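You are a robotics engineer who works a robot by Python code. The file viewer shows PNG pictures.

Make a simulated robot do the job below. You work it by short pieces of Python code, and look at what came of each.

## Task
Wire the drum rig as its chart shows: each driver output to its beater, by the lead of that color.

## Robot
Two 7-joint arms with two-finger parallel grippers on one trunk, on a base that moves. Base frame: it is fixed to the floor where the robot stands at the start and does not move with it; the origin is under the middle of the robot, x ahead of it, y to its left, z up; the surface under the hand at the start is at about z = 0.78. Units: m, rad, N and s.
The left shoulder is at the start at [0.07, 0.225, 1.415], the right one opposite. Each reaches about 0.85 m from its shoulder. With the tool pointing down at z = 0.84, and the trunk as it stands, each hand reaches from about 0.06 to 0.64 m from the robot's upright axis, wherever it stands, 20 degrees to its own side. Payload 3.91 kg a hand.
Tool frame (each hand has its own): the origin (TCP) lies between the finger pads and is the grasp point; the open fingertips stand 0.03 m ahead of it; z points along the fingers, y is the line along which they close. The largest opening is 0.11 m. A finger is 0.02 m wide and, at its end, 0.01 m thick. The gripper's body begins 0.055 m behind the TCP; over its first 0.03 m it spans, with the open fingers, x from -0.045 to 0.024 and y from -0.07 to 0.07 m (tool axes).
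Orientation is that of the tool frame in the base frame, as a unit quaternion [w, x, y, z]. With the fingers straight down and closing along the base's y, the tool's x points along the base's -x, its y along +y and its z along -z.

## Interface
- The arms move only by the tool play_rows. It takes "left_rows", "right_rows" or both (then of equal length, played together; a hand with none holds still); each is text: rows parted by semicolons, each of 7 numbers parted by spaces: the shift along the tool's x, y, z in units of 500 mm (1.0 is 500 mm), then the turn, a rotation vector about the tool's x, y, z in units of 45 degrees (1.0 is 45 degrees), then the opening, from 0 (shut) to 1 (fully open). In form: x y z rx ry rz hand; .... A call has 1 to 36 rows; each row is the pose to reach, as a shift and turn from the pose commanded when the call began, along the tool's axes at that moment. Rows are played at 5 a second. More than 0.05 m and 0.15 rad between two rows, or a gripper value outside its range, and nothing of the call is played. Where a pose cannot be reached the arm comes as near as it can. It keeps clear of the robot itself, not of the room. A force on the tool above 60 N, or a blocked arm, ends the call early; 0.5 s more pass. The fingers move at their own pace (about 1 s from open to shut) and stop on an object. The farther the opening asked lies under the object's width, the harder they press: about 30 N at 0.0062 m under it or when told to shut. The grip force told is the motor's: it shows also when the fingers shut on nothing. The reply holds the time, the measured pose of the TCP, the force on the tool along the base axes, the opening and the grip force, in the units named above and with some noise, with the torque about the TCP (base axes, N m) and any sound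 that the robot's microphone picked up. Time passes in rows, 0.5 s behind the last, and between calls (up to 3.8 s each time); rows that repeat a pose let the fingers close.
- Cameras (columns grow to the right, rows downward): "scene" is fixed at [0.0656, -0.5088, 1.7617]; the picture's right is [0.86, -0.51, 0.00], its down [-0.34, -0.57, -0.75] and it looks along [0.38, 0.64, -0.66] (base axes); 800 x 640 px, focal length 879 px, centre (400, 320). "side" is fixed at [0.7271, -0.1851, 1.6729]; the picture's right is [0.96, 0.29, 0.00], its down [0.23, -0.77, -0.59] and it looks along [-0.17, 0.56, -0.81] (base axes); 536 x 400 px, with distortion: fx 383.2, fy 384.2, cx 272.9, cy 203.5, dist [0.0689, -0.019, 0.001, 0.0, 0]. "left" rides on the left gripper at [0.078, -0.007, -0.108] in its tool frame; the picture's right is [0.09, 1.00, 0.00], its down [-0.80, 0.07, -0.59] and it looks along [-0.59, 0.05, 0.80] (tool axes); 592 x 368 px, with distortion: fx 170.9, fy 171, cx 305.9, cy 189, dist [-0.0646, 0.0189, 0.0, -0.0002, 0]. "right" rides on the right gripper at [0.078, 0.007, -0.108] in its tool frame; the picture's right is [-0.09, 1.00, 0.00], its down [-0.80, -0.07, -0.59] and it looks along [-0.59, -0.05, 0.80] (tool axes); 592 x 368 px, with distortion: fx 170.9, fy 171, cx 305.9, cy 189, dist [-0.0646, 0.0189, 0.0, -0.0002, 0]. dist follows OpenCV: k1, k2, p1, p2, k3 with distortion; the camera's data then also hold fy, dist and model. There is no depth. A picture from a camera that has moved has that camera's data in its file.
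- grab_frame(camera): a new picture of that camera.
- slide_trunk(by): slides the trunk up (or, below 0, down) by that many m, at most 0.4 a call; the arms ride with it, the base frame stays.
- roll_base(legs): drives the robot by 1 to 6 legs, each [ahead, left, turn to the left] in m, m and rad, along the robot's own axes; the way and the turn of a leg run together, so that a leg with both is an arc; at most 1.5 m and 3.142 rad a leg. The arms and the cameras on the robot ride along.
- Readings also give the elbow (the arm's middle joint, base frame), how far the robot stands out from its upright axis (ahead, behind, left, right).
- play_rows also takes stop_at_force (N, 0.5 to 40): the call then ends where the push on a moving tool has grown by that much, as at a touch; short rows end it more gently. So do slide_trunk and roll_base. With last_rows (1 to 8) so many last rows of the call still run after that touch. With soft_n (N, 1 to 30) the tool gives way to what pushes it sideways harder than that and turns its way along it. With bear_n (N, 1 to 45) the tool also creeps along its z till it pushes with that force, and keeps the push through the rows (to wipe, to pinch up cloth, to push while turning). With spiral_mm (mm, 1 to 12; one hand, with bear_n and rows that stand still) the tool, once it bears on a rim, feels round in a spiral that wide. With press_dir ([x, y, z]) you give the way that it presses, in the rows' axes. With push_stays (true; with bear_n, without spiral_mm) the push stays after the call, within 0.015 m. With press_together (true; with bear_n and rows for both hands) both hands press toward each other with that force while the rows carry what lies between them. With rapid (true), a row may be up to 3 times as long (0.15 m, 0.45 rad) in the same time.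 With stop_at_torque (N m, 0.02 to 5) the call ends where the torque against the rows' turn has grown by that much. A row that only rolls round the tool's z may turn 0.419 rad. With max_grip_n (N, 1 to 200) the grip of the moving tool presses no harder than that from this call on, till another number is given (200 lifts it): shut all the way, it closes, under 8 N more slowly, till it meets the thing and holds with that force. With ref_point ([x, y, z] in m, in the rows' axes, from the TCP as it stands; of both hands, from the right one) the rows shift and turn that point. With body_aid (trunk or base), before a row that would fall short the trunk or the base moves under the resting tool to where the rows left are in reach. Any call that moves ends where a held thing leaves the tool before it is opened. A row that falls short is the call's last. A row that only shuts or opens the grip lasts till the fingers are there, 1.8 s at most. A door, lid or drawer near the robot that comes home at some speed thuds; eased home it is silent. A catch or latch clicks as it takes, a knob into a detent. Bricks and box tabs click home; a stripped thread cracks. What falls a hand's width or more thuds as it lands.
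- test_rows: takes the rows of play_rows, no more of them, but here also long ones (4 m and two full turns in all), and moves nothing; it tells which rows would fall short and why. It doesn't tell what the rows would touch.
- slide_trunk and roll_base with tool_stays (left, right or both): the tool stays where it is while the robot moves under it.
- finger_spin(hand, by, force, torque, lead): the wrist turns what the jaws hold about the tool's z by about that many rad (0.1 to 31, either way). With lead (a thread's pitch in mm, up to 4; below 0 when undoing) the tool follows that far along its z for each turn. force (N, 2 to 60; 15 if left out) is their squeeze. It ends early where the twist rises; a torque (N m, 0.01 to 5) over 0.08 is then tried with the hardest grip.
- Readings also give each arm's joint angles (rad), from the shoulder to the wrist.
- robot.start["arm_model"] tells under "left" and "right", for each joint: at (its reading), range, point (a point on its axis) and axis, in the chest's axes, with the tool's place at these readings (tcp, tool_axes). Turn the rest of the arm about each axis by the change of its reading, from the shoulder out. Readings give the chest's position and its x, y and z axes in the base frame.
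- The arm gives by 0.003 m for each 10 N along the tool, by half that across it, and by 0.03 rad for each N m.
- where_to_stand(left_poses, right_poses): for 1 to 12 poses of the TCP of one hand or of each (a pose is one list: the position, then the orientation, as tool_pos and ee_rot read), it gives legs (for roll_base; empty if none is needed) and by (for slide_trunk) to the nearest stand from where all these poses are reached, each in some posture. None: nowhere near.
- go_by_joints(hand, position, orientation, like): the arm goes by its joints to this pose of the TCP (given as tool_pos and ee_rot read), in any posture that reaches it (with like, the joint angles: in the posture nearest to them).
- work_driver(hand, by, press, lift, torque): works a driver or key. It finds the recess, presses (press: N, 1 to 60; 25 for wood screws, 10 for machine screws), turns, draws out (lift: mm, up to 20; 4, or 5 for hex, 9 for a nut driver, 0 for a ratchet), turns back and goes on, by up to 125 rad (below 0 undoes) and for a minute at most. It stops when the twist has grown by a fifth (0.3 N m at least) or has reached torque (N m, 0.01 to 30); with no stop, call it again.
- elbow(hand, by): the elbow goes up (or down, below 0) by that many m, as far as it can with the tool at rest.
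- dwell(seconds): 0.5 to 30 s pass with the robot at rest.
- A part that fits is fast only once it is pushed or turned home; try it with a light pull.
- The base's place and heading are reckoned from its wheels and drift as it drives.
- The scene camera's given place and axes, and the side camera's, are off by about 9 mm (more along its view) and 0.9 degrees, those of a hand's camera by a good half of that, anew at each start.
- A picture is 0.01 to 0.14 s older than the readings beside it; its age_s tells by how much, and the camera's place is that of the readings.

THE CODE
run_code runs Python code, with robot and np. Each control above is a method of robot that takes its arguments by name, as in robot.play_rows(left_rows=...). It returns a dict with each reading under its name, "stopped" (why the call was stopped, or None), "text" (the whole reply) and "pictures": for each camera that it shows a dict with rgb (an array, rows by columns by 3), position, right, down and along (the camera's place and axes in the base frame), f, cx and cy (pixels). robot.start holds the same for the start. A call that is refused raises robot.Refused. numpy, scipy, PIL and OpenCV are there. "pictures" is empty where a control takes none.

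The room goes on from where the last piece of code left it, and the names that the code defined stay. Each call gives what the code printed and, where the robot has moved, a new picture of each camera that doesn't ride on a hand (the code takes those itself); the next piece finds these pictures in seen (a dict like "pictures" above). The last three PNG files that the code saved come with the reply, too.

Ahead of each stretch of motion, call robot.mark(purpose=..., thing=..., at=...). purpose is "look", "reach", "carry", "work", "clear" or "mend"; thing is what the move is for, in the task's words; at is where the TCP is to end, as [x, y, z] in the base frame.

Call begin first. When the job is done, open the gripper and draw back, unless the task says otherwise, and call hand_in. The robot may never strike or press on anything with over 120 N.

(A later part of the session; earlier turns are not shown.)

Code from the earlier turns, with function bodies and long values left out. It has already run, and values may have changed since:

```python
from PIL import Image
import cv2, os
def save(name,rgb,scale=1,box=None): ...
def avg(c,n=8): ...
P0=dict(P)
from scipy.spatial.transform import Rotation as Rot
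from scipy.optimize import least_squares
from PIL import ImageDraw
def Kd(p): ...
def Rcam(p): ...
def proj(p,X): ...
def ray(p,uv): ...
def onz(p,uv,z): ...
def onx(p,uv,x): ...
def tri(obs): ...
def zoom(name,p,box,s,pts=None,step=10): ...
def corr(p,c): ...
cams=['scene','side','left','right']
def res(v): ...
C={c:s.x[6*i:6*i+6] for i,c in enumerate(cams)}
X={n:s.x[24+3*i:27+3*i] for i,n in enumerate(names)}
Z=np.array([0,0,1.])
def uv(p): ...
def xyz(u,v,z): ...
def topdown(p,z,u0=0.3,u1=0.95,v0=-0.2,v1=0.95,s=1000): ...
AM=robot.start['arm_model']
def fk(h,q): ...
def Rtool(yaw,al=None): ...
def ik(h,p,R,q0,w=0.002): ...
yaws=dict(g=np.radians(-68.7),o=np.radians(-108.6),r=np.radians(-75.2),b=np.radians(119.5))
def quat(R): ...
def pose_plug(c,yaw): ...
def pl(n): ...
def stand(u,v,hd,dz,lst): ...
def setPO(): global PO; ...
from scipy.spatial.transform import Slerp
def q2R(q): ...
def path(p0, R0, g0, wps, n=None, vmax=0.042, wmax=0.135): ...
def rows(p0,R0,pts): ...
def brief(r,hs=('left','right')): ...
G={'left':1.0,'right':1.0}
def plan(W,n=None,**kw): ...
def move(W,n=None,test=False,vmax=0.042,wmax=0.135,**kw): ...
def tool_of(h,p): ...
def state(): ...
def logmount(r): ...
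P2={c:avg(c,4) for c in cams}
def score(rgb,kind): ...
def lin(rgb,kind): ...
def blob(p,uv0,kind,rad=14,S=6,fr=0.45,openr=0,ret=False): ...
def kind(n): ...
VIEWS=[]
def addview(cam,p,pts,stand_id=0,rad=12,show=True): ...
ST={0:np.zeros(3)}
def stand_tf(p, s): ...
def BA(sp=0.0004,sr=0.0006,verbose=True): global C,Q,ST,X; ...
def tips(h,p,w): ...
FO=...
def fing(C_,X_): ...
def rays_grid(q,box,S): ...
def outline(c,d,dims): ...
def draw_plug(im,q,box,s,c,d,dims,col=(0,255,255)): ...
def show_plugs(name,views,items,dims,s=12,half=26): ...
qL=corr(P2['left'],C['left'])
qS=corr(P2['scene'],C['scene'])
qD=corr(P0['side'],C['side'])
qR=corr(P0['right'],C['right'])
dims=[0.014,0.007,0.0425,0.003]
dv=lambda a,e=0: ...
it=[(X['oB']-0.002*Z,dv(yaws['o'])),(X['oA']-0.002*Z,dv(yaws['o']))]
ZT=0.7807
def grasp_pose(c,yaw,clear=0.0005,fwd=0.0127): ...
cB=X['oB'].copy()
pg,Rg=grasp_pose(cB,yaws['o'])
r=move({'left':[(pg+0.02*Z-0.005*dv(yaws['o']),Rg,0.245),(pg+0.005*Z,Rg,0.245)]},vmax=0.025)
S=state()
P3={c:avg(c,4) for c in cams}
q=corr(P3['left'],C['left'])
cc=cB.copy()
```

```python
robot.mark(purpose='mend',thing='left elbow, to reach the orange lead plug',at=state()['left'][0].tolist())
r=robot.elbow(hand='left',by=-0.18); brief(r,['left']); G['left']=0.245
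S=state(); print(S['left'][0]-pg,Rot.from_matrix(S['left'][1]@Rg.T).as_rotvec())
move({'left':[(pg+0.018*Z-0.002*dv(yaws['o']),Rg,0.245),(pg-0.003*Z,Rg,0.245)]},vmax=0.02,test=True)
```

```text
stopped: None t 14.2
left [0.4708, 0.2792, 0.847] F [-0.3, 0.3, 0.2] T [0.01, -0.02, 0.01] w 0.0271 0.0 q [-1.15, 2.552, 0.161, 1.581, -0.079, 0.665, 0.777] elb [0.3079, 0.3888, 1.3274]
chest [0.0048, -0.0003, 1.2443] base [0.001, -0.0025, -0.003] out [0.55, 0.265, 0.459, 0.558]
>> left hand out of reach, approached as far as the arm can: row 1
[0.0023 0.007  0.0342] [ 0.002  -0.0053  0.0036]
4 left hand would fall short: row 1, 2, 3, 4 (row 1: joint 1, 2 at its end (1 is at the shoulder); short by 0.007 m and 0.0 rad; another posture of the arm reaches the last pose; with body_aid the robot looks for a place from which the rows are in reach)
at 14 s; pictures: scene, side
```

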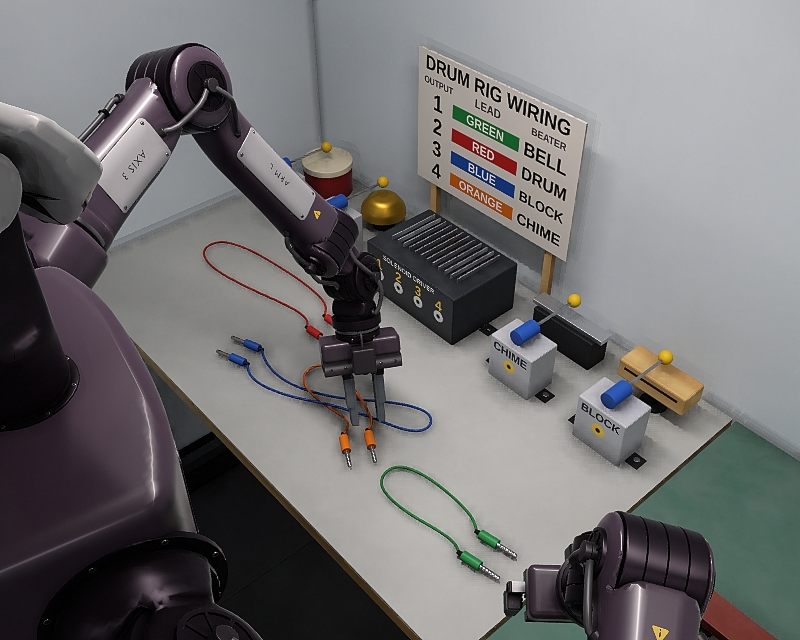

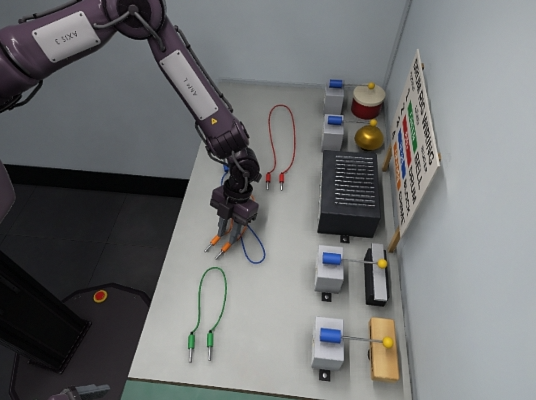

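```python
def jac(h,q):
    p,R,pts,ax=fk(h,q); return np.vstack([np.cross(ax,p-pts).T,ax.T])
def selfmotion(h,q,sgn,n=60,st=0.1):
    p0,R0,_,_=fk(h,q); out=[]; prev=None; lo,hi=np.array(AM[h]['range']).T
    for i in range(n):
        nv=np.linalg.svd(jac(h,q))[2][-1]
        if prev is None: nv=nv*np.sign(nv[0])*sgn
        else: nv=nv*np.sign(nv@prev)
        prev=nv; q=q+st*nv
        for k in range(3):
            p,R,pts,_=fk(h,q); q=q+np.linalg.pinv(jac(h,q))@np.r_[p0-p,Rot.from_matrix(R0@R.T).as_rotvec()]
        out.append((q.copy(),pts[3],((q<lo)|(q>hi)).any()))
    return out
qn=np.array(r['left_joint angles'])
for o in selfmotion('left',qn,1,50)[::3]: print(o[0].round(2),o[1].round(3),o[2])
```

```text
[-1.14  2.59  0.12  1.58 -0.01  0.67  0.82] [0.307 0.378 0.09 ] True
[-1.14  2.69 -0.02  1.58  0.2   0.66  0.95] [0.319 0.352 0.097] True
[-1.16  2.8  -0.14  1.56  0.41  0.63  1.08] [0.331 0.325 0.097] True
[-1.19  2.9  -0.27  1.54  0.62  0.59  1.21] [0.342 0.297 0.092] True
[-1.24  3.01 -0.4   1.51  0.82  0.52  1.33] [0.352 0.268 0.081] True
[-1.3   3.11 -0.53  1.47  1.    0.43  1.45] [0.359 0.24  0.064] True
[-1.38  3.21 -0.68  1.43  1.17  0.32  1.54] [0.364 0.214 0.043] True
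[-1.47  3.29 -0.85  1.39  1.32  0.2   1.63] [0.365 0.192 0.017] True
[-1.58  3.36 -1.02  1.35  1.46  0.06  1.69] [ 0.363  0.174 -0.01 ] True
[-1.69  3.41 -1.2   1.3   1.58 -0.09  1.74] [ 0.358  0.16  -0.039] True
[-1.8   3.44 -1.39  1.26  1.7  -0.25  1.77] [ 0.35   0.153 -0.068] True
[-1.91  3.44 -1.59  1.22  1.81 -0.41  1.79] [ 0.342  0.151 -0.096] True
[-2.02  3.43 -1.78  1.17  1.92 -0.57  1.78] [ 0.332  0.155 -0.122] True
[-2.12  3.39 -1.96  1.11  2.04 -0.74  1.76] [ 0.322  0.165 -0.146] True
[-2.2   3.34 -2.14  1.05  2.17 -0.9   1.7 ] [ 0.314  0.18  -0.164] True
[-2.25  3.27 -2.29  0.98  2.32 -1.04  1.61] [ 0.307  0.199 -0.177] True
[-2.28  3.2  -2.41  0.89  2.49 -1.17  1.48] [ 0.304  0.219 -0.183] True
at 14 s; pictures: none, as the robot has not moved
```

```python
SM=selfmotion('left',qn,-1,66)
for o in SM[::3]: print(o[0].round(2),o[1].round(3),o[2])
# straight joint-space way to some of them
for k in (24,33,42,51,60):
    q1=SM[k][0]; d=np.array([fk('left',qn+(q1-qn)*t)[0]-fk('left',qn)[0] for t in np.linspace(0,1,21)])
    print(k,d.min(0),d.max(0))
```

```text
[-1.16  2.52  0.21  1.58 -0.15  0.66  0.73] [0.299 0.393 0.083] True
[-1.2   2.42  0.36  1.57 -0.35  0.64  0.61] [0.287 0.414 0.068] True
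[-1.27  2.34  0.53  1.55 -0.53  0.61  0.49] [0.276 0.431 0.05 ] True
[-1.36  2.27  0.71  1.53 -0.7   0.56  0.39] [0.267 0.444 0.029] True
[-1.48  2.21  0.91  1.5  -0.85  0.51  0.3 ] [0.258 0.453 0.008] True
[-1.61  2.17  1.11  1.48 -0.98  0.44  0.22] [ 0.25   0.459 -0.014] True
[-1.75  2.15  1.33  1.45 -1.1   0.38  0.15] [ 0.243  0.462 -0.035] True
[-1.9   2.15  1.55  1.42 -1.2   0.3   0.09] [ 0.237  0.462 -0.056] True
[-2.04  2.16  1.77  1.4  -1.3   0.22  0.04] [ 0.231  0.461 -0.077] True
[-2.18  2.19  1.99  1.37 -1.4   0.12 -0.01] [ 0.226  0.456 -0.099] True
[-2.31  2.23  2.21  1.33 -1.5   0.01 -0.05] [ 0.221  0.448 -0.122] True
[-2.41  2.3   2.42  1.3  -1.6  -0.11 -0.09] [ 0.217  0.437 -0.145] True
[-2.5   2.39  2.62  1.26 -1.7  -0.25 -0.12] [ 0.215  0.42  -0.168] True
[-2.55  2.49  2.82  1.22 -1.81 -0.41 -0.13] [ 0.216  0.4   -0.189] True
[-2.58  2.59  3.    1.17 -1.92 -0.58 -0.13] [ 0.22   0.376 -0.205] True
[-2.58  2.7   3.17  1.11 -2.05 -0.75 -0.1 ] [ 0.228  0.351 -0.216] True
[-2.55  2.79  3.32  1.04 -2.19 -0.92 -0.04] [ 0.24   0.328 -0.22 ] True
[-2.5   2.87  3.45  0.96 -2.35 -1.07  0.06] [ 0.253  0.308 -0.218] True
[-2.45  2.92  3.55  0.87 -2.53 -1.19  0.2 ] [ 0.267  0.295 -0.21 ] True
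[-2.39  2.96  3.62  0.79 -2.72 -1.28  0.38] [ 0.279  0.286 -0.201] True
[-2.34  2.99  3.66  0.72 -2.91 -1.34  0.58] [ 0.289  0.279 -0.192] True
[-2.31  3.01  3.69  0.69 -3.11 -1.36  0.79] [ 0.296  0.271 -0.186] True
24 [-0.     -0.0834 -0.0289] [0.017 0.    0.   ]
33 [-0.     -0.1459 -0.0292] [0.0421 0.     0.    ]
42 [ 0.     -0.2106 -0.0175] [0.0887 0.     0.0364]
51 [ 0.     -0.2341 -0.0044] [0.1385 0.     0.1129]
60 [-0.     -0.1942 -0.0001] [0.1587 0.     0.1584]
at 14 s; pictures: none, as the robot has not moved
```

```python
ch=np.array(r['chest position'])
for up in (0.05,0.08,0.12):
  for seed in ([0.8,1.1,-1.1,1.4,-1.25,0.2,0.0],[0.6,0.6,-0.7,1.4,-1.3,-0.3,0.0],[1.3,1.0,-1.6,1.45,-1.0,0.4,0.2]):
    pt=pg+up*Z-0.01*dv(yaws['o'])
    q1,e=ik('left',pt-ch,Rg,np.array(seed))
    F=[fk('left',qn+(q1-qn)*t) for t in np.linspace(0,1,21)]
    d=np.array([f[0]+ch for f in F]); low=min((f[0]+ch+f[1]@[x,y,0.03])[2] for f in F for x in(-.01,.01) for y in (-.025,.025))
    print(up,q1.round(2),round(e,4),'tcp min',d.min(0).round(3),'max',d.max(0).round(3),'low',round(low,3))
```

```text
0.05 [ 1.03  0.96 -1.21  1.35 -1.42  0.17 -0.01] 0.0 tcp min [0.386 0.276 0.823] max [0.497 0.59  0.946] low 0.792
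0.05 [ 1.03  0.96 -1.21  1.35 -1.42  0.17 -0.01] 0.0 tcp min [0.386 0.276 0.823] max [0.497 0.59  0.946] low 0.792
0.05 [ 1.35  0.99 -1.7   1.42 -1.19  0.37  0.1 ] 0.0 tcp min [0.368 0.276 0.817] max [0.491 0.589 0.95 ] low 0.786
0.08 [ 1.15  1.01 -1.32  1.42 -1.42  0.24  0.05] 0.0 tcp min [0.387 0.276 0.846] max [0.495 0.581 0.952] low 0.814
0.08 [ 1.15  1.01 -1.32  1.42 -1.42  0.24  0.05] 0.0001 tcp min [0.387 0.276 0.846] max [0.495 0.581 0.952] low 0.814
0.08 [ 1.4   1.02 -1.68  1.47 -1.26  0.37  0.12] 0.0 tcp min [0.375 0.276 0.839] max [0.491 0.582 0.954] low 0.809
0.12 [ 1.35  1.05 -1.47  1.5  -1.42  0.33  0.12] 0.0 tcp min [0.388 0.276 0.851] max [0.493 0.573 0.962] low 0.819
0.12 [ 1.35  1.05 -1.47  1.5  -1.42  0.33  0.12] 0.0001 tcp min [0.388 0.276 0.851] max [0.493 0.573 0.962] low 0.819
0.12 [ 1.46  1.05 -1.64  1.52 -1.34  0.39  0.15] 0.0 tcp min [0.383 0.276 0.851] max [0.492 0.574 0.963] low 0.819
at 14 s; pictures: none, as the robot has not moved
```

```python
pt=pg+0.085*Z-0.015*dv(yaws['o'])
q1,e=ik('left',pt-ch,Rg,np.array([1.25,1.0,-1.5,1.45,-1.3,0.3,0.1])); print(q1,e)
robot.mark(purpose='mend',thing='left arm posture, to reach the orange lead plug',at=pt.tolist())
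S=state()
r=move({'left':[(S['left'][0]+np.array([-0.005,0.03,0.04]),Rg,0.245)]},vmax=0.03)
try:
    r=robot.go_by_joints(hand='left',position=pt.tolist(),orientation=[float(x) for x in quat(Rg)],like=q1.tolist()); brief(r,['left']); logmount(r)
    move({'left':[(pg+0.018*Z-0.002*dv(yaws['o']),Rg,0.245),(pg-0.003*Z,Rg,0.245)]},vmax=0.025,test=True)
except robot.Refused as e: print('refused',e)
```

```text
[ 1.2871  1.024  -1.4976  1.4353 -1.3525  0.3168  0.0731] 1.73877866456962e-06
stopped: None t 15.4
left [0.4662, 0.3082, 0.8856] F [0.1, 0.5, -0.1] T [0.02, -0.01, -0.01] w 0.0271 0.0 q [-1.035, 2.41, 0.211, 1.623, -0.311, 0.716, 0.607] elb [0.2757, 0.4224, 1.3466]
chest [0.0047, 0.0005, 1.2465] base [0.001, -0.0025, -0.003] out [0.546, 0.265, 0.496, 0.557]
>> left joints allow a turn about the tool's z of: [3.665, -2.618]
stopped: None t 20.4
left [0.474, 0.286, 0.8971] F [-0.4, -0.4, 0.8] T [0.0, -0.02, -0.03] w 0.0271 0.0 q [1.274, 1.038, -1.464, 1.47, -1.358, 0.297, 0.094] elb [0.2303, 0.4734, 1.1963]
chest [0.0057, 0.0012, 1.2445] base [0.001, -0.0025, -0.003] out [0.551, 0.265, 0.54, 0.557]
  mount ('left', array([0.0002, 0.0003, 0.0018]), array([-0.0014, -0.0006,  0.0004]))
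  mount ('right', array([0.0001, 0.0029, 0.0004]), array([-0.0019, -0.0018, -0.0012]))
6 every row is in reach
at 20 s; pictures: scene, side
```

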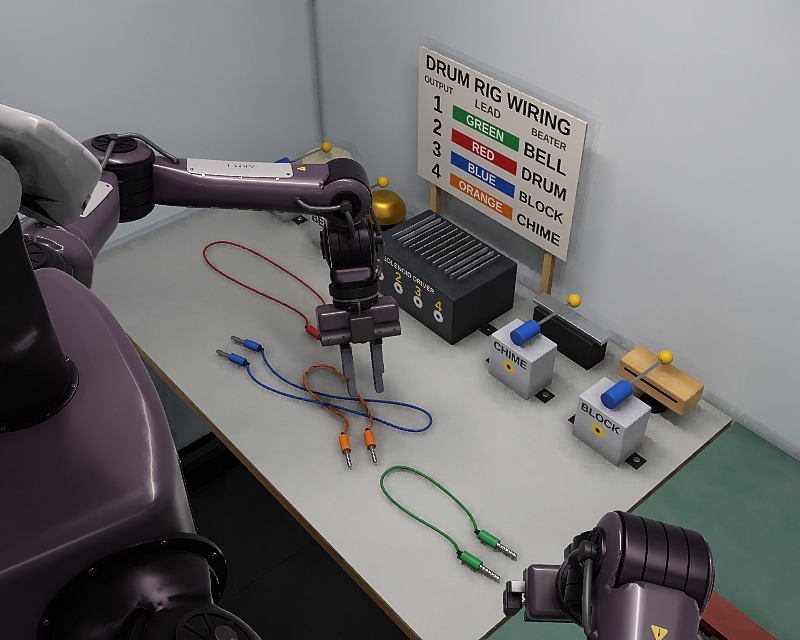

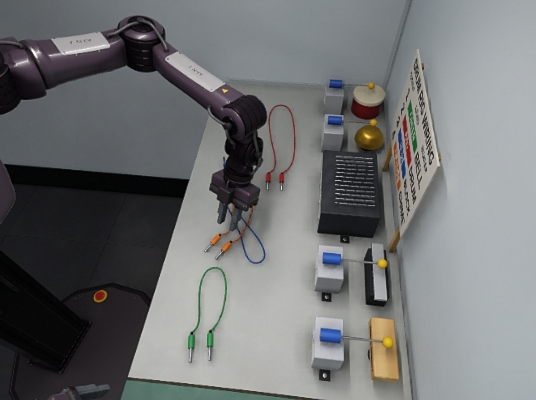

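```python
P4={c:avg(c,4) for c in ['left','scene']}
q=corr(P4['left'],C['left'])
for n in('oA','oB'): m=proj(q,X[n])[0]; print(n,blob(q,m,'o',18,openr=1.2)-m)
m=proj(q,X['block'])[0]; print(blob(q,m,'y',18)-m)
def go(W,purpose,thing,**kw):
    a,N=plan(W,kw.pop('n',None),vmax=kw.pop('vmax',0.042),wmax=kw.pop('wmax',0.135))
    t=robot.test_rows(**a)['text']
    if 'every row is in reach' not in t: print('NOT PLAYED',t); return None
    h=list(W)[0]; robot.mark(purpose=purpose,thing=thing,at=[float(x) for x in W[h][-1][0]])
    r=robot.play_rows(**a,**kw)
    for h in W: G[h]=W[h][-1][2]
    brief(r,list(W)); return r
r=go({'left':[(pg+0.022*Z-0.002*dv(yaws['o']),Rg,0.245),(pg+0.004*Z,Rg,0.245)]},'reach','orange lead plug',vmax=0.025); logmount(r)
S=state(); print(S['left'][0]-pg,Rot.from_matrix(S['left'][1]@Rg.T).as_rotvec())
P5={c:avg(c,4) for c in ['left','scene']}
show_plugs('a.png',[corr(P5[c],C[c]) for c in P5],[(cc,dv(yaws['o']))],dims,s=8,half=40)
```

```text
oA [0.0468 1.7095]
oB [-0.1003  1.8314]
[-0.2045  0.8557]
stopped: None t 22.0
left [0.4709, 0.2724, 0.8164] F [0.7, -0.4, 0.1] T [0.0, -0.01, -0.01] w 0.0271 0.0 q [1.18, 0.939, -1.592, 1.353, -1.161, 0.284, 0.059] elb [0.2461, 0.4544, 1.1733]
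chest [0.0057, -0.001, 1.2458] base [0.001, -0.0025, -0.003] out [0.549, 0.265, 0.52, 0.557]
>> left joints allow a turn about the tool's z of: [3.491, -2.967]
  mount ('left', array([-0.0007,  0.0002,  0.0003]), array([-0.0005, -0.0032,  0.0005]))
  mount ('right', array([0.0002, 0.0029, 0.0004]), array([-0.0043, -0.0009, -0.0007]))
[0.0013 0.0005 0.0038] [ 0.002   0.001  -0.0042]
at 22 s; pictures: scene, side, a.png
```

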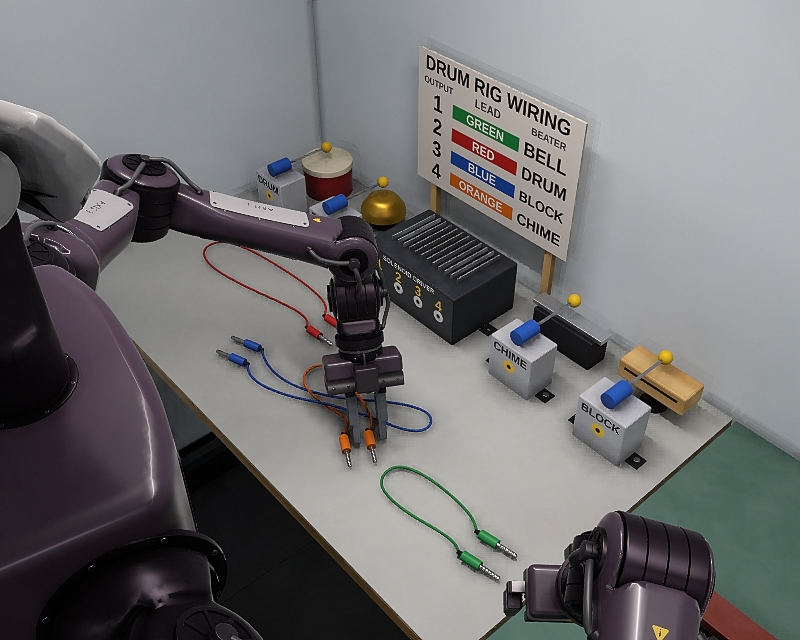

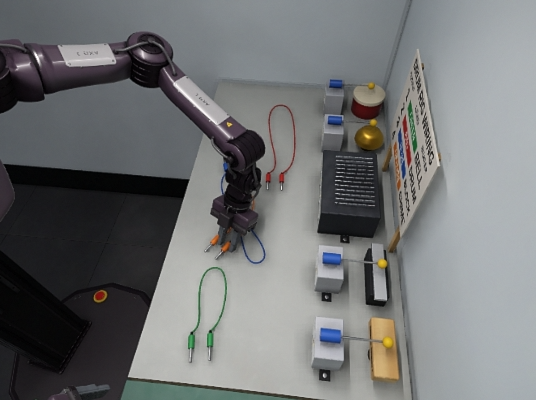

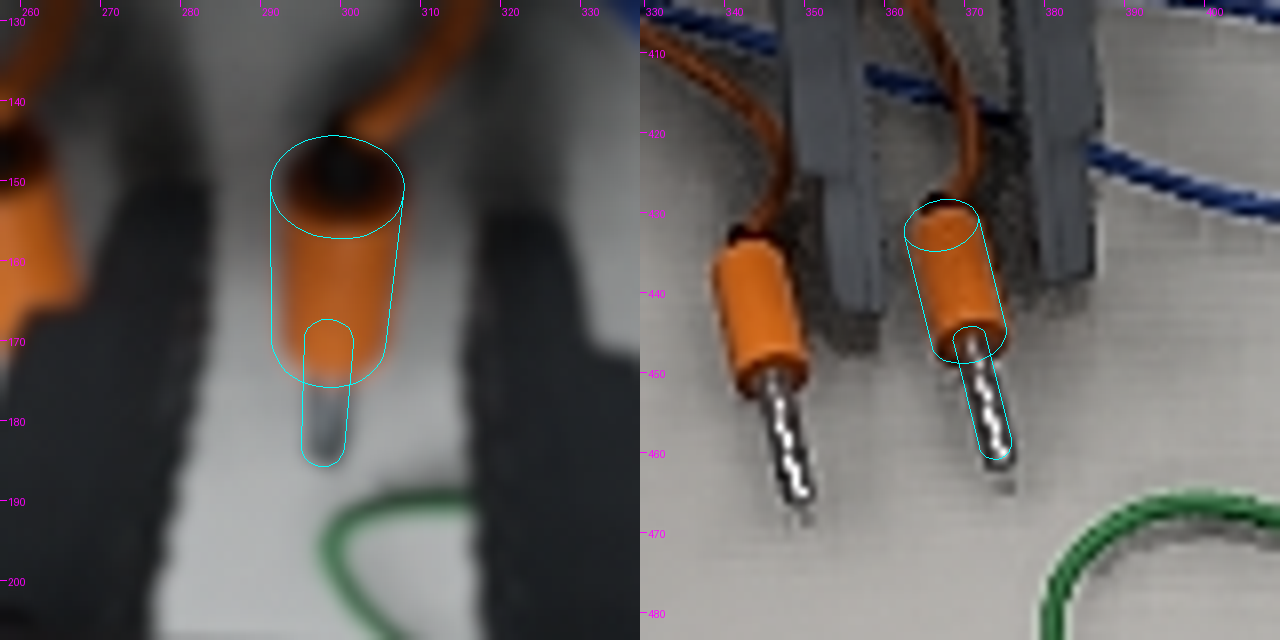

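```python
def lin_rows(R,offs,g):
    gs=g if hasattr(g,'__len__') else [g]*len(offs)
    return '; '.join(' '.join('%.5f'%x for x in np.r_[R.T@o/0.5,0,0,0,gg]) for o,gg in zip(offs,gs))
S=state(); R=S['left'][1]
robot.mark(purpose='reach',thing='orange lead plug',at=pg.tolist())
r=robot.play_rows(left_rows=lin_rows(R,[-0.001*k*Z for k in range(1,8)],0.245),stop_at_force=2.5); brief(r,['left']); logmount(r)
S=state(); print(S['left'][0]-pg)
```

```text
stopped: stopped in row 7 (left hand): the force on the tool changed by as much as was asked; the commanded pose now lies on the row's line, as far along as the tool got t 23.9
left [0.4685, 0.2724, 0.8114] F [-0.2, 0.1, -0.7] T [0.03, 0.04, -0.01] w 0.0271 0.0 q [1.171, 0.935, -1.593, 1.347, -1.154, 0.283, 0.056] elb [0.2479, 0.4538, 1.1693]
chest [0.0057, -0.001, 1.2458] base [0.001, -0.0025, -0.003] out [0.548, 0.265, 0.519, 0.557]
>> left joints allow a turn about the tool's z of: [3.491, -3.142]
>> stopped in row 7 (left hand): the force on the tool changed by as much as was asked; the commanded pose now lies on the row's line, as far along as the tool got
  mount ('left', array([-0.0006, -0.0008,  0.0009]), array([-0.0027, -0.0001,  0.0033]))
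  mount ('right', array([0.0001, 0.0028, 0.0004]), array([ 0.0007, -0.0004, -0.0007]))
[-0.0001  0.0003 -0.0007]
at 24 s; pictures: scene, side
```

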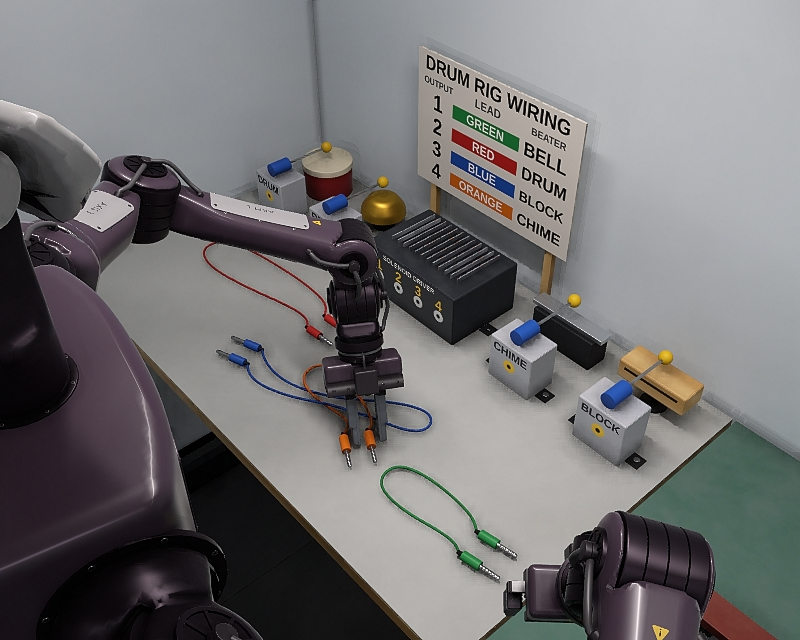

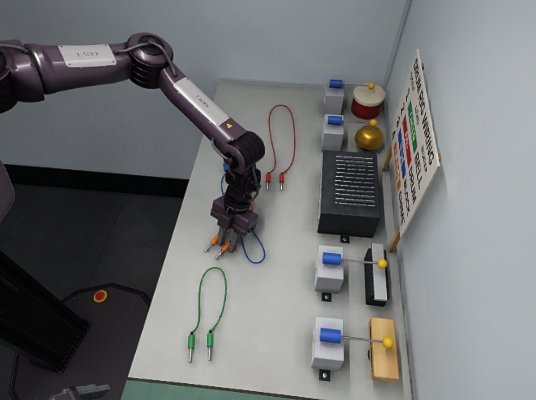

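```python
ZT=0.7802
S=state(); R=S['left'][1]
robot.mark(purpose='reach',thing='orange lead plug',at=S['left'][0].tolist())
r=robot.play_rows(left_rows=lin_rows(R,[0.0003*Z]*2,0.0)); G['left']=0; brief(r,['left']); logmount(r)
P6={c:avg(c,4) for c in ['left','scene','side']}
show_plugs('a.png',[corr(P6[c],C[c]) for c in ['left','scene']],[(cc,dv(yaws['o']))],dims,s=8,half=40)
```

```text
stopped: None t 24.9
left [0.469, 0.2722, 0.8117] F [-0.5, 0.5, -0.3] T [0.0, 0.0, -0.01] w 0.0127 30.4 q [1.171, 0.934, -1.593, 1.344, -1.155, 0.284, 0.056] elb [0.2508, 0.4577, 1.1718]
chest [0.0057, -0.001, 1.2458] base [0.001, -0.0025, -0.003] out [0.549, 0.265, 0.519, 0.557]
>> left joints allow a turn about the tool's z of: [3.491, -3.142]
  mount ('left', array([-0.0008, -0.0009,  0.0005]), array([-0.0018, -0.003 ,  0.0026]))
  mount ('right', array([0.0001, 0.0028, 0.0004]), array([ 0.0004, -0.0004, -0.0008]))
at 25 s; pictures: scene, side, a.png
```

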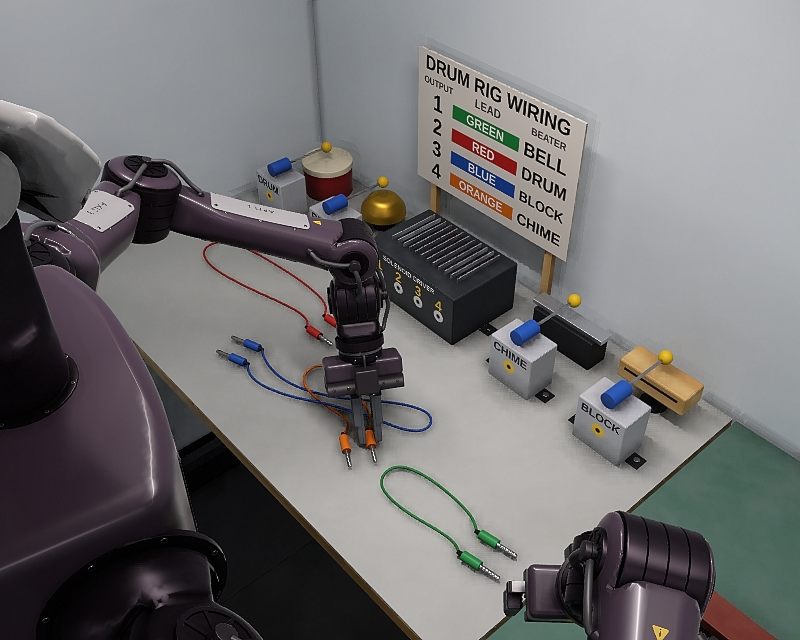

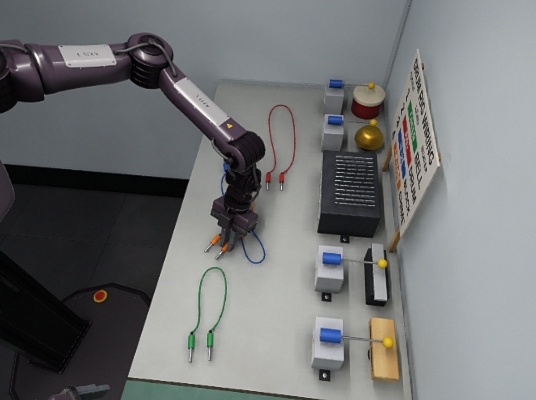

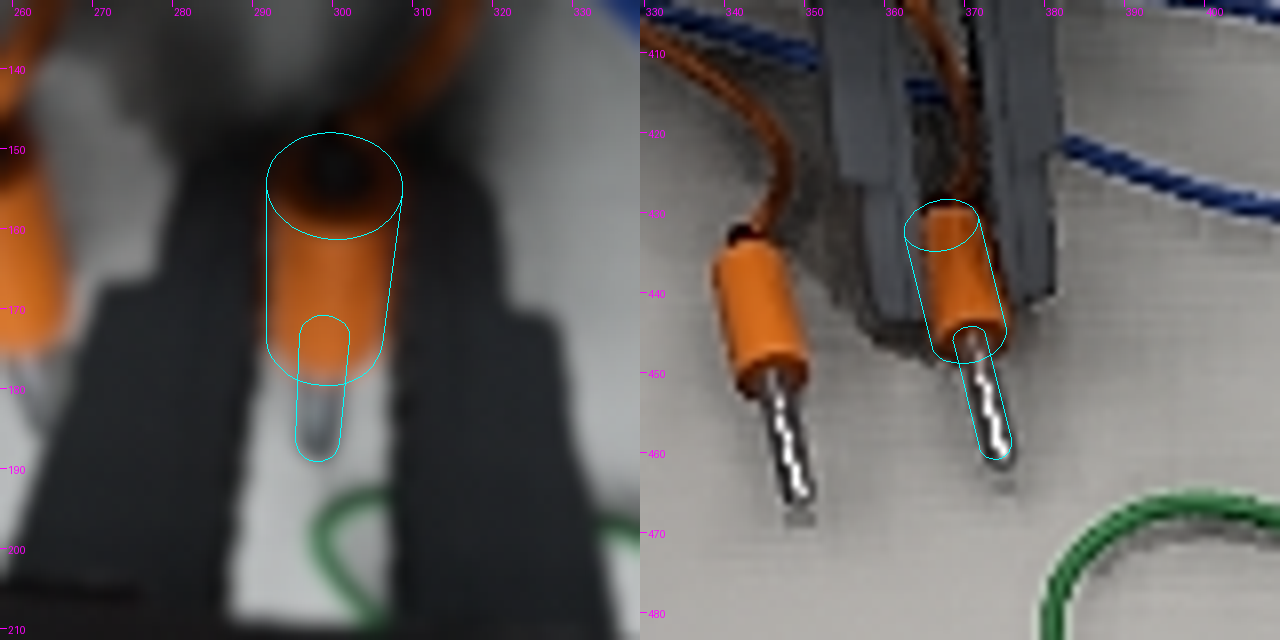

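```python
th=np.radians(10.55); U=np.array([np.cos(th),np.sin(th),0]); V=np.array([-np.sin(th),np.cos(th),0])
dims=[0.0138,0.0068,0.0432,0.003]
t,R=tool_of('left',P6['left']); c0=cc.copy(); c0[2]=0.7873
hc=R.T@(c0-t); hd=R.T@dv(yaws['o']); print(hc,hd); hc[1]=0; hd[1]=0; hd/=np.linalg.norm(hd)
H={'left':(hc,hd)}
def ins_pose(h,sock,gap):
    hc,hd=H[h]; al=np.arctan2(hd[2],-hd[0]); R=Rtool(th,al)
    return sock-gap*U-R@(hc+dims[2]*hd),R
def Rmid(Ra,Rb,f): return Slerp([0,1],Rot.from_matrix([Ra,Rb]))(f).as_matrix()
def carry(h,sock,thing,gap=0.02,lift=0.06,via=None,test=False):
    t,R=state()[h]; pe,Re=ins_pose(h,sock,gap)
    mid=(t+pe)/2-0.02*U; mid[2]=t[2]+lift+0.015
    if via is not None: mid=via
    W=[(t+0.03*Z,R,0),(mid,Rmid(R,Re,0.6),0),(pe-0.025*U+0.008*Z,Re,0),(pe,Re,0)]
    if test: return move({h:W},test=True,vmax=0.035)
    return go({h:W},'carry',thing,vmax=0.035)
r=carry('left',X['o4'],'orange lead plug to driver output 4')
def look(h,sock,name='a.png',others=('scene','side')):
    PP={c:avg(c,4) for c in (h,)+tuple(others)}; t,R=tool_of(h,PP[h]); c=t+R@H[h][0]; d=R@H[h][1]
    ims=[]
    for cam in PP:
        q=corr(PP[cam] if cam in('left','right') else PP[cam],C[cam]); s,half=(10,30) if cam!='side' else (15,20)
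        m=proj(q,c+0.03*d)[0]; box=(int(m[0])-half,int(m[1])-half,int(m[0])+half,int(m[1])+half)
        im=zoom(None,q,box,s,proj(q,sock)); draw_plug(im,q,np.array(box),s,c,d,dims); ims.append(np.array(im))
    Image.fromarray(np.hstack(ims)).save(name); print('tip-sock (u,v,z)',uv(c+dims[2]*d-sock),'dir',uv(d))
    return PP
if r: logmount(r); PA=look('left',X['o4']); save('b.png',PA['left']['rgb'],2)
```

```text
[-0.0014 -0.0003  0.0277] [-0.9069  0.0029  0.4213]
stopped: None t 29.4
left [0.6062, 0.3929, 0.8495] F [0.1, 0.1, -1.2] T [-0.02, 0.01, 0.01] w 0.0128 30.4 q [1.04, 0.998, -1.29, 1.316, -0.901, -0.379, 1.878] elb [0.2253, 0.4666, 1.1601]
chest [0.0059, -0.0008, 1.246] base [0.001, -0.0025, -0.003] out [0.629, 0.265, 0.536, 0.557]
>> left joints allow a turn about the tool's z of: [5.411, -4.538]
  mount ('left', array([-0.0013, -0.0008, -0.001 ]), array([-0.0008, -0.0033,  0.0013]))
  mount ('right', array([0.0001, 0.0029, 0.0004]), array([ 0.0001, -0.0006, -0.0007]))
tip-sock (u,v,z) [-0.0189 -0.0002 -0.0023] dir [ 1.     -0.0004 -0.0036]
at 29 s; pictures: scene, side, a.png, b.png
```

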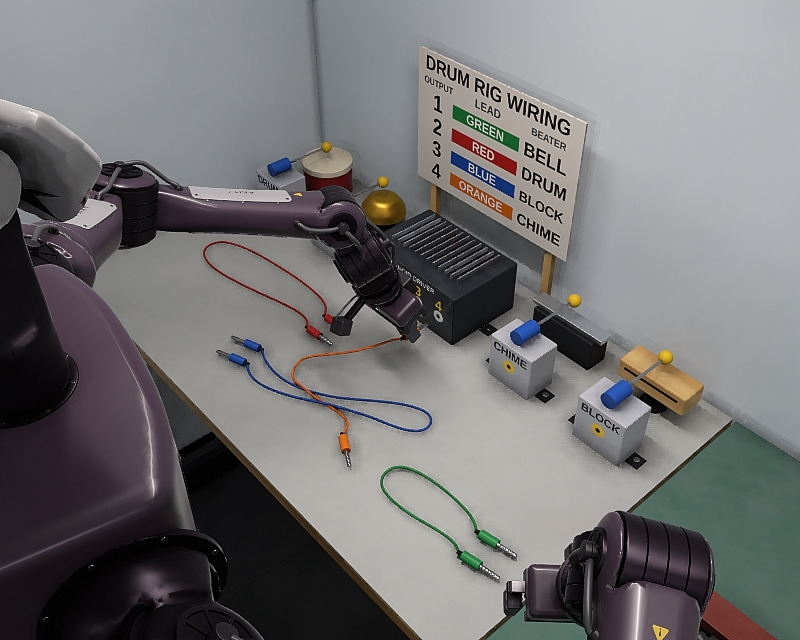

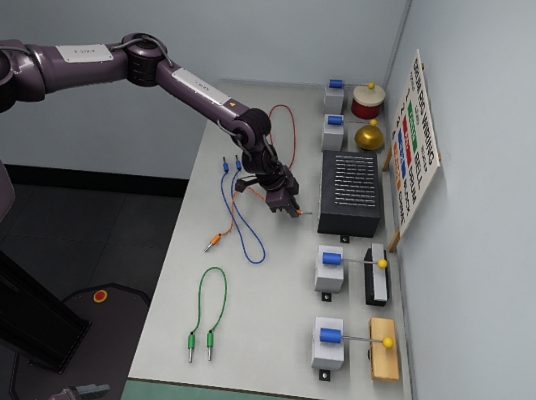

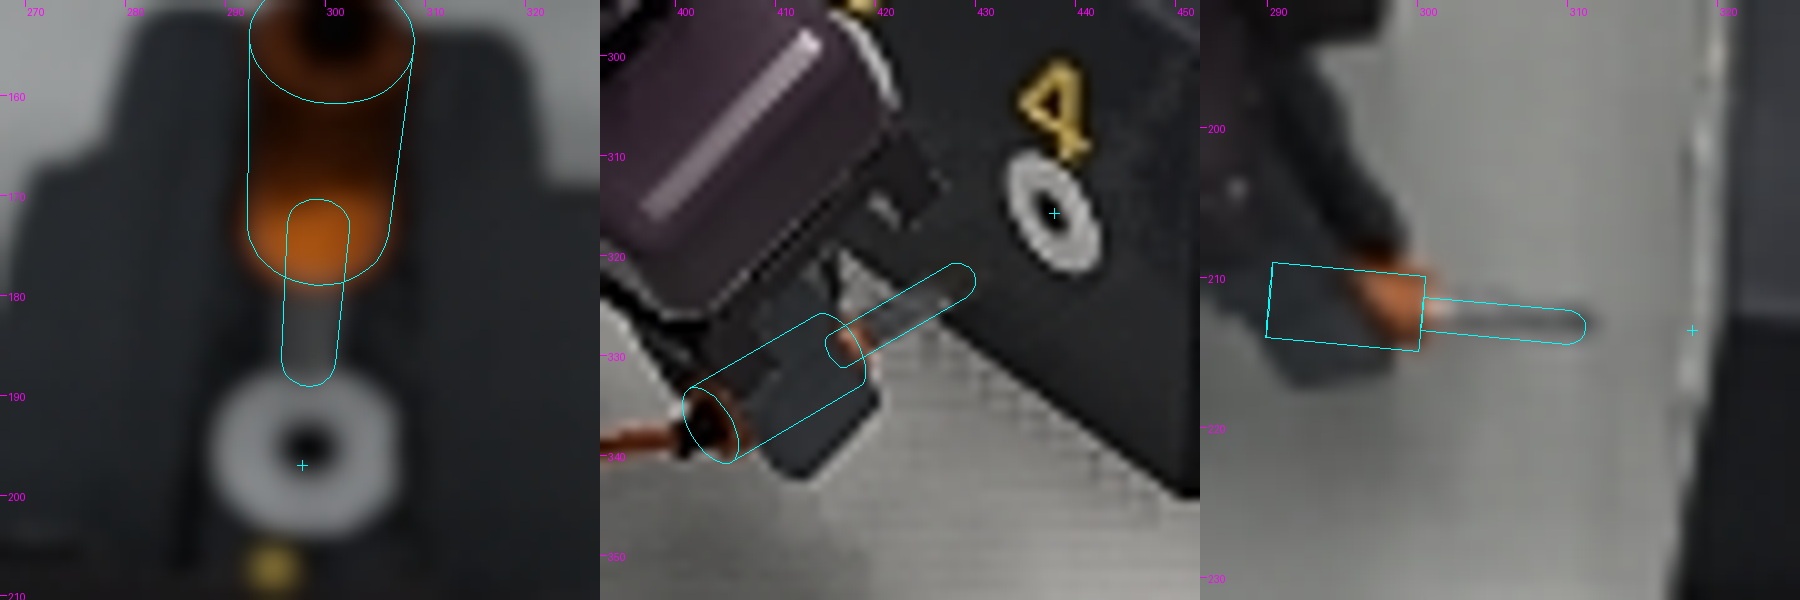

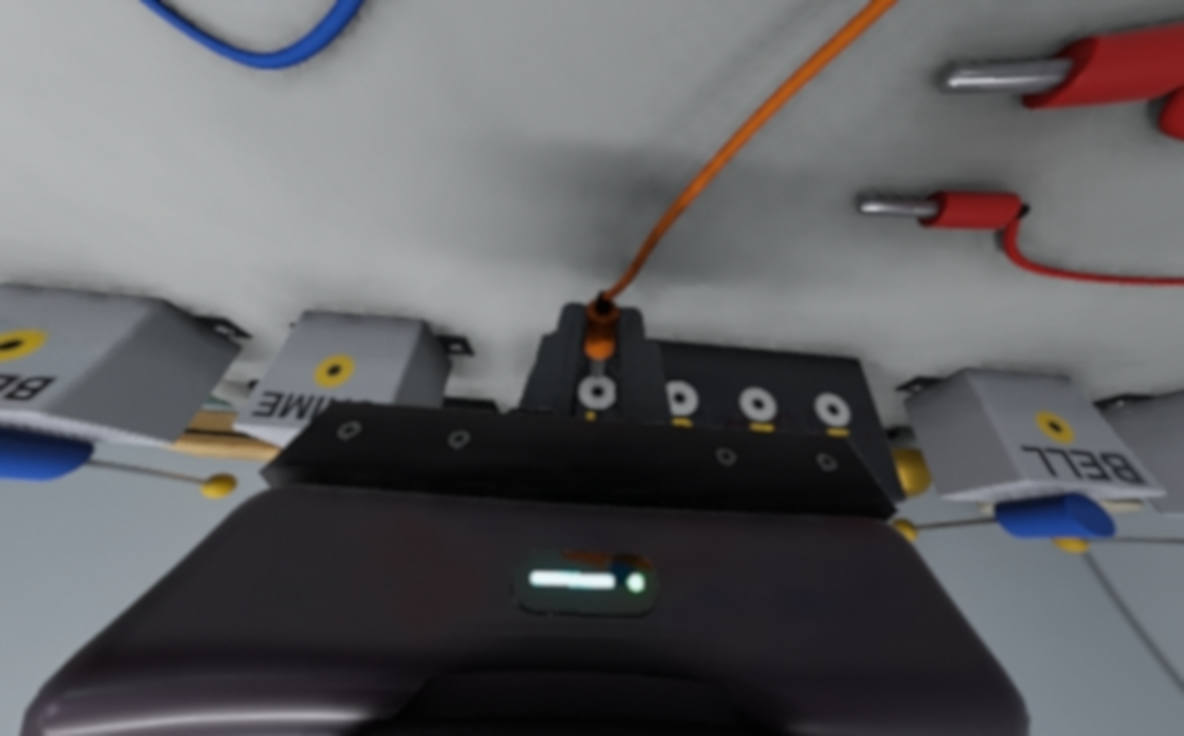

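```python
SOCK=['block','chime','o4','o3','o2','o1','bell','drum']
def hole(p,q,n,uv0=None,rr=0.0058):
    # darkness centroid inside the ring; q: camera model for the size of the window
    m=proj(q,X[n])[0]; A=np.array([proj(q,X[n]+rr*V)[0]-m,proj(q,X[n]+rr*Z)[0]-m]).T; Ai=np.linalg.inv(A)
    c=np.array(m if uv0 is None else uv0,float); S=6; rad=int(np.abs(A).sum(1).max()*2)+5
    x0,y0=int(c[0])-rad,int(c[1])-rad
    if x0<0 or y0<0 or x0+2*rad>=p['rgb'].shape[1] or y0+2*rad>=p['rgb'].shape[0]: return None
    I=p['rgb'][y0:y0+2*rad+1,x0:x0+2*rad+1,:2].astype(float).mean(2); I=cv2.resize(I,None,fx=S,fy=S,interpolation=cv2.INTER_CUBIC)
    yy,xx=np.mgrid[:I.shape[0],:I.shape[1]]; g=np.stack([(xx+.5)/S-.5+x0,(yy+.5)/S-.5+y0],-1)
    for k in range(12):
        d=np.linalg.norm((g-c)@Ai.T,axis=-1); lev=np.percentile(I[(d>0.9)&(d<1.2)],40); mn=I[d<1].min()
        w=np.clip(lev-0.3*(lev-mn)-I,0,None)*(d<1)
        if w.sum()<=0: return None
        c=(g*w[...,None]).sum((0,1))/w.sum()
    return c
for v in VIEWS:
    q=corr(v['p'],C[v['cam']])
    for n in SOCK:
        if n in v['ob']:
            hh=hole(v['p'],q,n,v['ob'][n]); print(v['cam'],n,None if hh is None else (hh-v['ob'][n]).round(2),end='; ')
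            if hh is not None and np.abs(hh-v['ob'][n]).max()<1.5 and n[0]=='o': v['ob'][n]=hh
    print()
q=corr(PA['left'],C['left']); ob={}
for n in SOCK[1:7]:
    m=proj(q,X[n])[0]; ob[n]=hole(PA['left'],q,n,m+[0.3,-1.5]); print(n,m,ob[n]-m)
VIEWS.append(dict(cam='left',p=PA['left'],ob=ob,st=0))
for n in('bblock','rB'):
    m=proj(q,X[n])[0]; o=blob(PA['left'],m,kind(n),25,openr=1.2); print(n,m,o-m)
    if n=='bblock': ob[n]=o
def plane(C_,X_):
    A=np.array([X_[n] for n in SOCK]); a=A-A.mean(0); d=a[-1]-a[0]; nrm=np.array([d[1],-d[0],0])/np.linalg.norm(d)
    o=np.array([X_[n] for n in SOCK[2:6]]); sp=np.linalg.norm(np.diff(o,axis=0),axis=1)
    return list(a@nrm/0.0005)+list(a[:,2]/0.0005)+list((sp-sp.mean())/0.0002)
EXTRA=[fing,plane]
BA(sp=0.001,sr=0.002)
```

```text
scene block [-0.16  0.19]; scene chime [-0.2   0.16]; scene o2 [-0.12  0.07]; scene o1 [-0.24  0.01]; scene bell [-0.08  0.2 ]; scene drum [-0.22  0.07]; 

left chime [-4.6   4.12]; left o4 [5.91 1.05]; left o3 [-0.93 -4.89]; left o2 [ 1.64 -5.11]; left o1 [-4.33  3.7 ]; left bell [-0.22 -0.48]; left drum [-0.15 -0.38]; 
right o4 [ 0.14 -0.2 ]; right o3 [-0.11 -0.24]; right o2 [-0.14 -0.18]; right o1 [-0.78 -0.53]; 
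scene o4 [-0.22  0.03]; scene o3 [-0.18  0.06]; 
left block [-0.47 -0.04]; left chime [-0.8   0.51]; 
left block [-0.56 -0.14]; 
right block [ 0.27 -0.13]; right chime [ 0.07 -0.28]; 
right block [ 0.12 -0.16]; 
chime [166.9883 186.2884] [-0.359  -1.5794]
o4 [297.7216 197.0107] [ 0.6552 -1.7235]
o3 [339.0018 199.9808] [ 0.2694 -1.4488]
o2 [378.5214 202.9081] [ 0.1388 -1.3483]
o1 [416.2509 205.9891] [-0.1996 -1.5845]
bell [527.1281 213.5795] [-0.1077 -0.6511]
bblock [110.2378 244.395 ] [-1.5935 -0.9589]
rB [487.2971 106.6398] [4.2306 1.4942]
cost 27.459721527381234 174
0 scene rms 0.19 {} 
1 side rms 0.16 {} 
2 left rms 0.27 {} [ 0.0012 -0.0006 -0.0006 -0.0001 -0.0003 -0.0002]
3 right rms 0.27 {} [-0.0003 -0.0002  0.001   0.0004 -0.0002  0.0003]
4 scene rms 0.14 {} 
5 left rms 0.21 {} [-0.0007 -0.0017  0.0007  0.0002  0.0003  0.0004]
6 left rms 0.16 {} [-0.      0.0003  0.0007  0.0005 -0.0001 -0.0002]
7 right rms 0.10 {} [ 0.0001  0.0013  0.      0.0005 -0.      0.0001]
8 right rms 0.23 {} [ 0.001   0.0004 -0.0003 -0.     -0.0006  0.0002]
9 left rms 0.07 {} [-0.0002  0.0016 -0.0011 -0.      0.0007 -0.0001]
scene [ 0.0108 -0.003  -0.0019 -0.0007 -0.0053 -0.0077] [0.0025 0.0024 0.0025 0.0033 0.0036 0.0028]
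side [-0.0059  0.0001  0.0004  0.0032 -0.0027 -0.0031] [0.0029 0.0037 0.0029 0.0039 0.0031 0.0023]
left [ 0.0031 -0.0047 -0.0034  0.006   0.0056  0.0046] [0.0026 0.0023 0.0019 0.0004 0.0005 0.0005]
right [0.0026 0.0112 0.0085 0.0033 0.0004 0.0037] [0.0029 0.0024 0.0026 0.0005 0.0006 0.0006]
bA [0.3637 0.5192 0.7889] [0.4526 0.4438 0.7889] [0.0012 0.0015 0.0011]
bB [0.3973 0.5388 0.7889] [0.4893 0.4569 0.7889] [0.0013 0.0015 0.0011]
bbell [0.7631 0.7386 0.879 ] [0.8854 0.5864 0.879 ] [0.0016 0.002  0.0012]
bblock [0.8834 0.1061 0.8789] [ 0.8879 -0.0574  0.8789] [0.0013 0.0012 0.0011]
bchime [0.8509 0.2779 0.8789] [0.8874 0.1174 0.8789] [0.0012 0.0013 0.0012]
bdrum [0.7306 0.9104 0.8789] [0.885  0.7612 0.8789] [0.0018 0.0024 0.0012]
bell [0.6208 0.7128 0.8241] [0.7409 0.5871 0.8241] [0.0012 0.0014 0.001 ]
block [0.7405 0.0786 0.8242] [ 0.7424 -0.0584  0.8242] [0.001 0.001 0.001]
chime [0.7082 0.2509 0.8241] [0.7421 0.117  0.8241] [0.0008 0.0008 0.001 ]
drum [0.5884 0.8847 0.8242] [0.7405 0.762  0.8242] [0.0016 0.0018 0.001 ]
gA [0.4776 0.011  0.7889] [ 0.4716 -0.0766  0.7889] [0.0009 0.001  0.001 ]
gB [0.5161 0.0265 0.7889] [ 0.5123 -0.0685  0.7889] [0.001 0.001 0.001]
o1 [0.6506 0.5555 0.8242] [0.7413 0.427  0.8242] [0.001 0.001 0.001]
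o2 [0.6598 0.5063 0.8241] [0.7413 0.377  0.8241] [0.001  0.0009 0.001 ]
o3 [0.669  0.4572 0.8241] [0.7414 0.327  0.8241] [0.0009 0.0008 0.001 ]
o4 [0.6784 0.408  0.8242] [0.7416 0.2769 0.8242] [0.0009 0.0008 0.001 ]
oA [0.4302 0.2718 0.789 ] [0.4727 0.1884 0.789 ] [0.0008 0.0008 0.001 ]
oB [0.4653 0.2603 0.789 ] [0.5051 0.1707 0.789 ] [0.0008 0.0008 0.001 ]
rA [0.4997 0.5172 0.789 ] [0.5859 0.417  0.789 ] [0.0012 0.0014 0.0011]
rB [0.5388 0.5281 0.789 ] [0.6264 0.4206 0.789 ] [0.0012 0.0014 0.0011]
sbell [0.6593 0.6639 0.7832] [0.7697 0.532  0.7832] [0.0019 0.0026 0.002 ]
sblock [0.7809 0.0311 0.7832] [ 0.7733 -0.1124  0.7832] [0.0017 0.0015 0.002 ]
sblockL [0.7585 0.1393 0.783 ] [ 0.7711 -0.0019  0.783 ] [0.0037 0.0036 0.0034]
schime [0.748  0.2035 0.7832] [0.7726 0.0631 0.7832] [0.0016 0.0017 0.002 ]
{0: array([0., 0., 0.])}
at 29 s; pictures: none, as the robot has not moved
```

```python
th=np.radians(10.68); U=np.array([np.cos(th),np.sin(th),0]); V=np.array([-np.sin(th),np.cos(th),0])
def pnp(h,p,socks,st=0,shift=(0,0),sp=0.001,sr=0.002,verbose=True,ob=None):
    p0=stand_tf(p,ST[st]); q=corr(p0,C[h])
    if ob is None:
        ob={}
        for n in socks:
            o=hole(p,q,n,proj(q,X[n])[0]+shift)
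            if o is not None: ob[n]=o
    ns=list(ob); XX=[X[n] for n in ns]; OO=np.array([ob[n] for n in ns])
    f=lambda v:np.r_[((proj(corr(corr(p0,v),C[h]),XX)-OO)/0.15).ravel(),v[:3]/sr,v[3:]/sp]
    s=least_squares(f,np.zeros(6),x_scale=0.001,loss='soft_l1',f_scale=2)
    p1=corr(p0,s.x)
    if verbose: print('pnp',s.x,{n:e.round(2).tolist() for n,e in zip(ns,s.fun[:-6].reshape(-1,2)*0.15)})
    return p1,ob
def gam(q,g=0.55):
    q=dict(q); q['rgb']=(255*(q['rgb']/255.)**g).astype(np.uint8); return q
def report(h,p1,PP,n,name='a.png'):
    t,R=tool_of(h,p1); c=t+R@H[h][0]; d=R@H[h][1]; ims=[];raw=[]
    for cam in PP:
        q=gam(corr(p1 if cam==h else PP[cam],C[cam])); s,half=(10,25) if cam!='side' else (16,16)
        m=proj(q,c+0.028*d)[0]; box=(int(m[0])-half,int(m[1])-half,int(m[0])+half,int(m[1])+half)
        im=zoom(None,q,box,s,proj(q,X[n])); raw.append(np.array(im)[:500,:500]); draw_plug(im,q,np.array(box),s,c,d,dims); ims.append(np.array(im)[:500,:500])
    Image.fromarray(np.vstack([np.hstack(ims),np.hstack(raw)])).save(name)
    e=uv(c+dims[2]*d-X[n]); print('tip-sock (u,v,z)',e,'dir',uv(d)); return e,d
p1,ob=pnp('left',PA['left'],SOCK[1:7])
e,d=report('left',p1,PA,'o4')
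```

```text
pnp [-0.0005  0.0011 -0.0011  0.      0.0006 -0.0003] {'chime': [0.02, 0.03], 'o4': [-0.04, 0.05], 'o3': [-0.0, -0.05], 'o2': [0.01, -0.04], 'o1': [0.02, 0.03], 'bell': [0.01, -0.0]}
tip-sock (u,v,z) [-0.0183 -0.0008 -0.0001] dir [ 1.     -0.0011 -0.0031]
at 29 s; pictures: a.png
```

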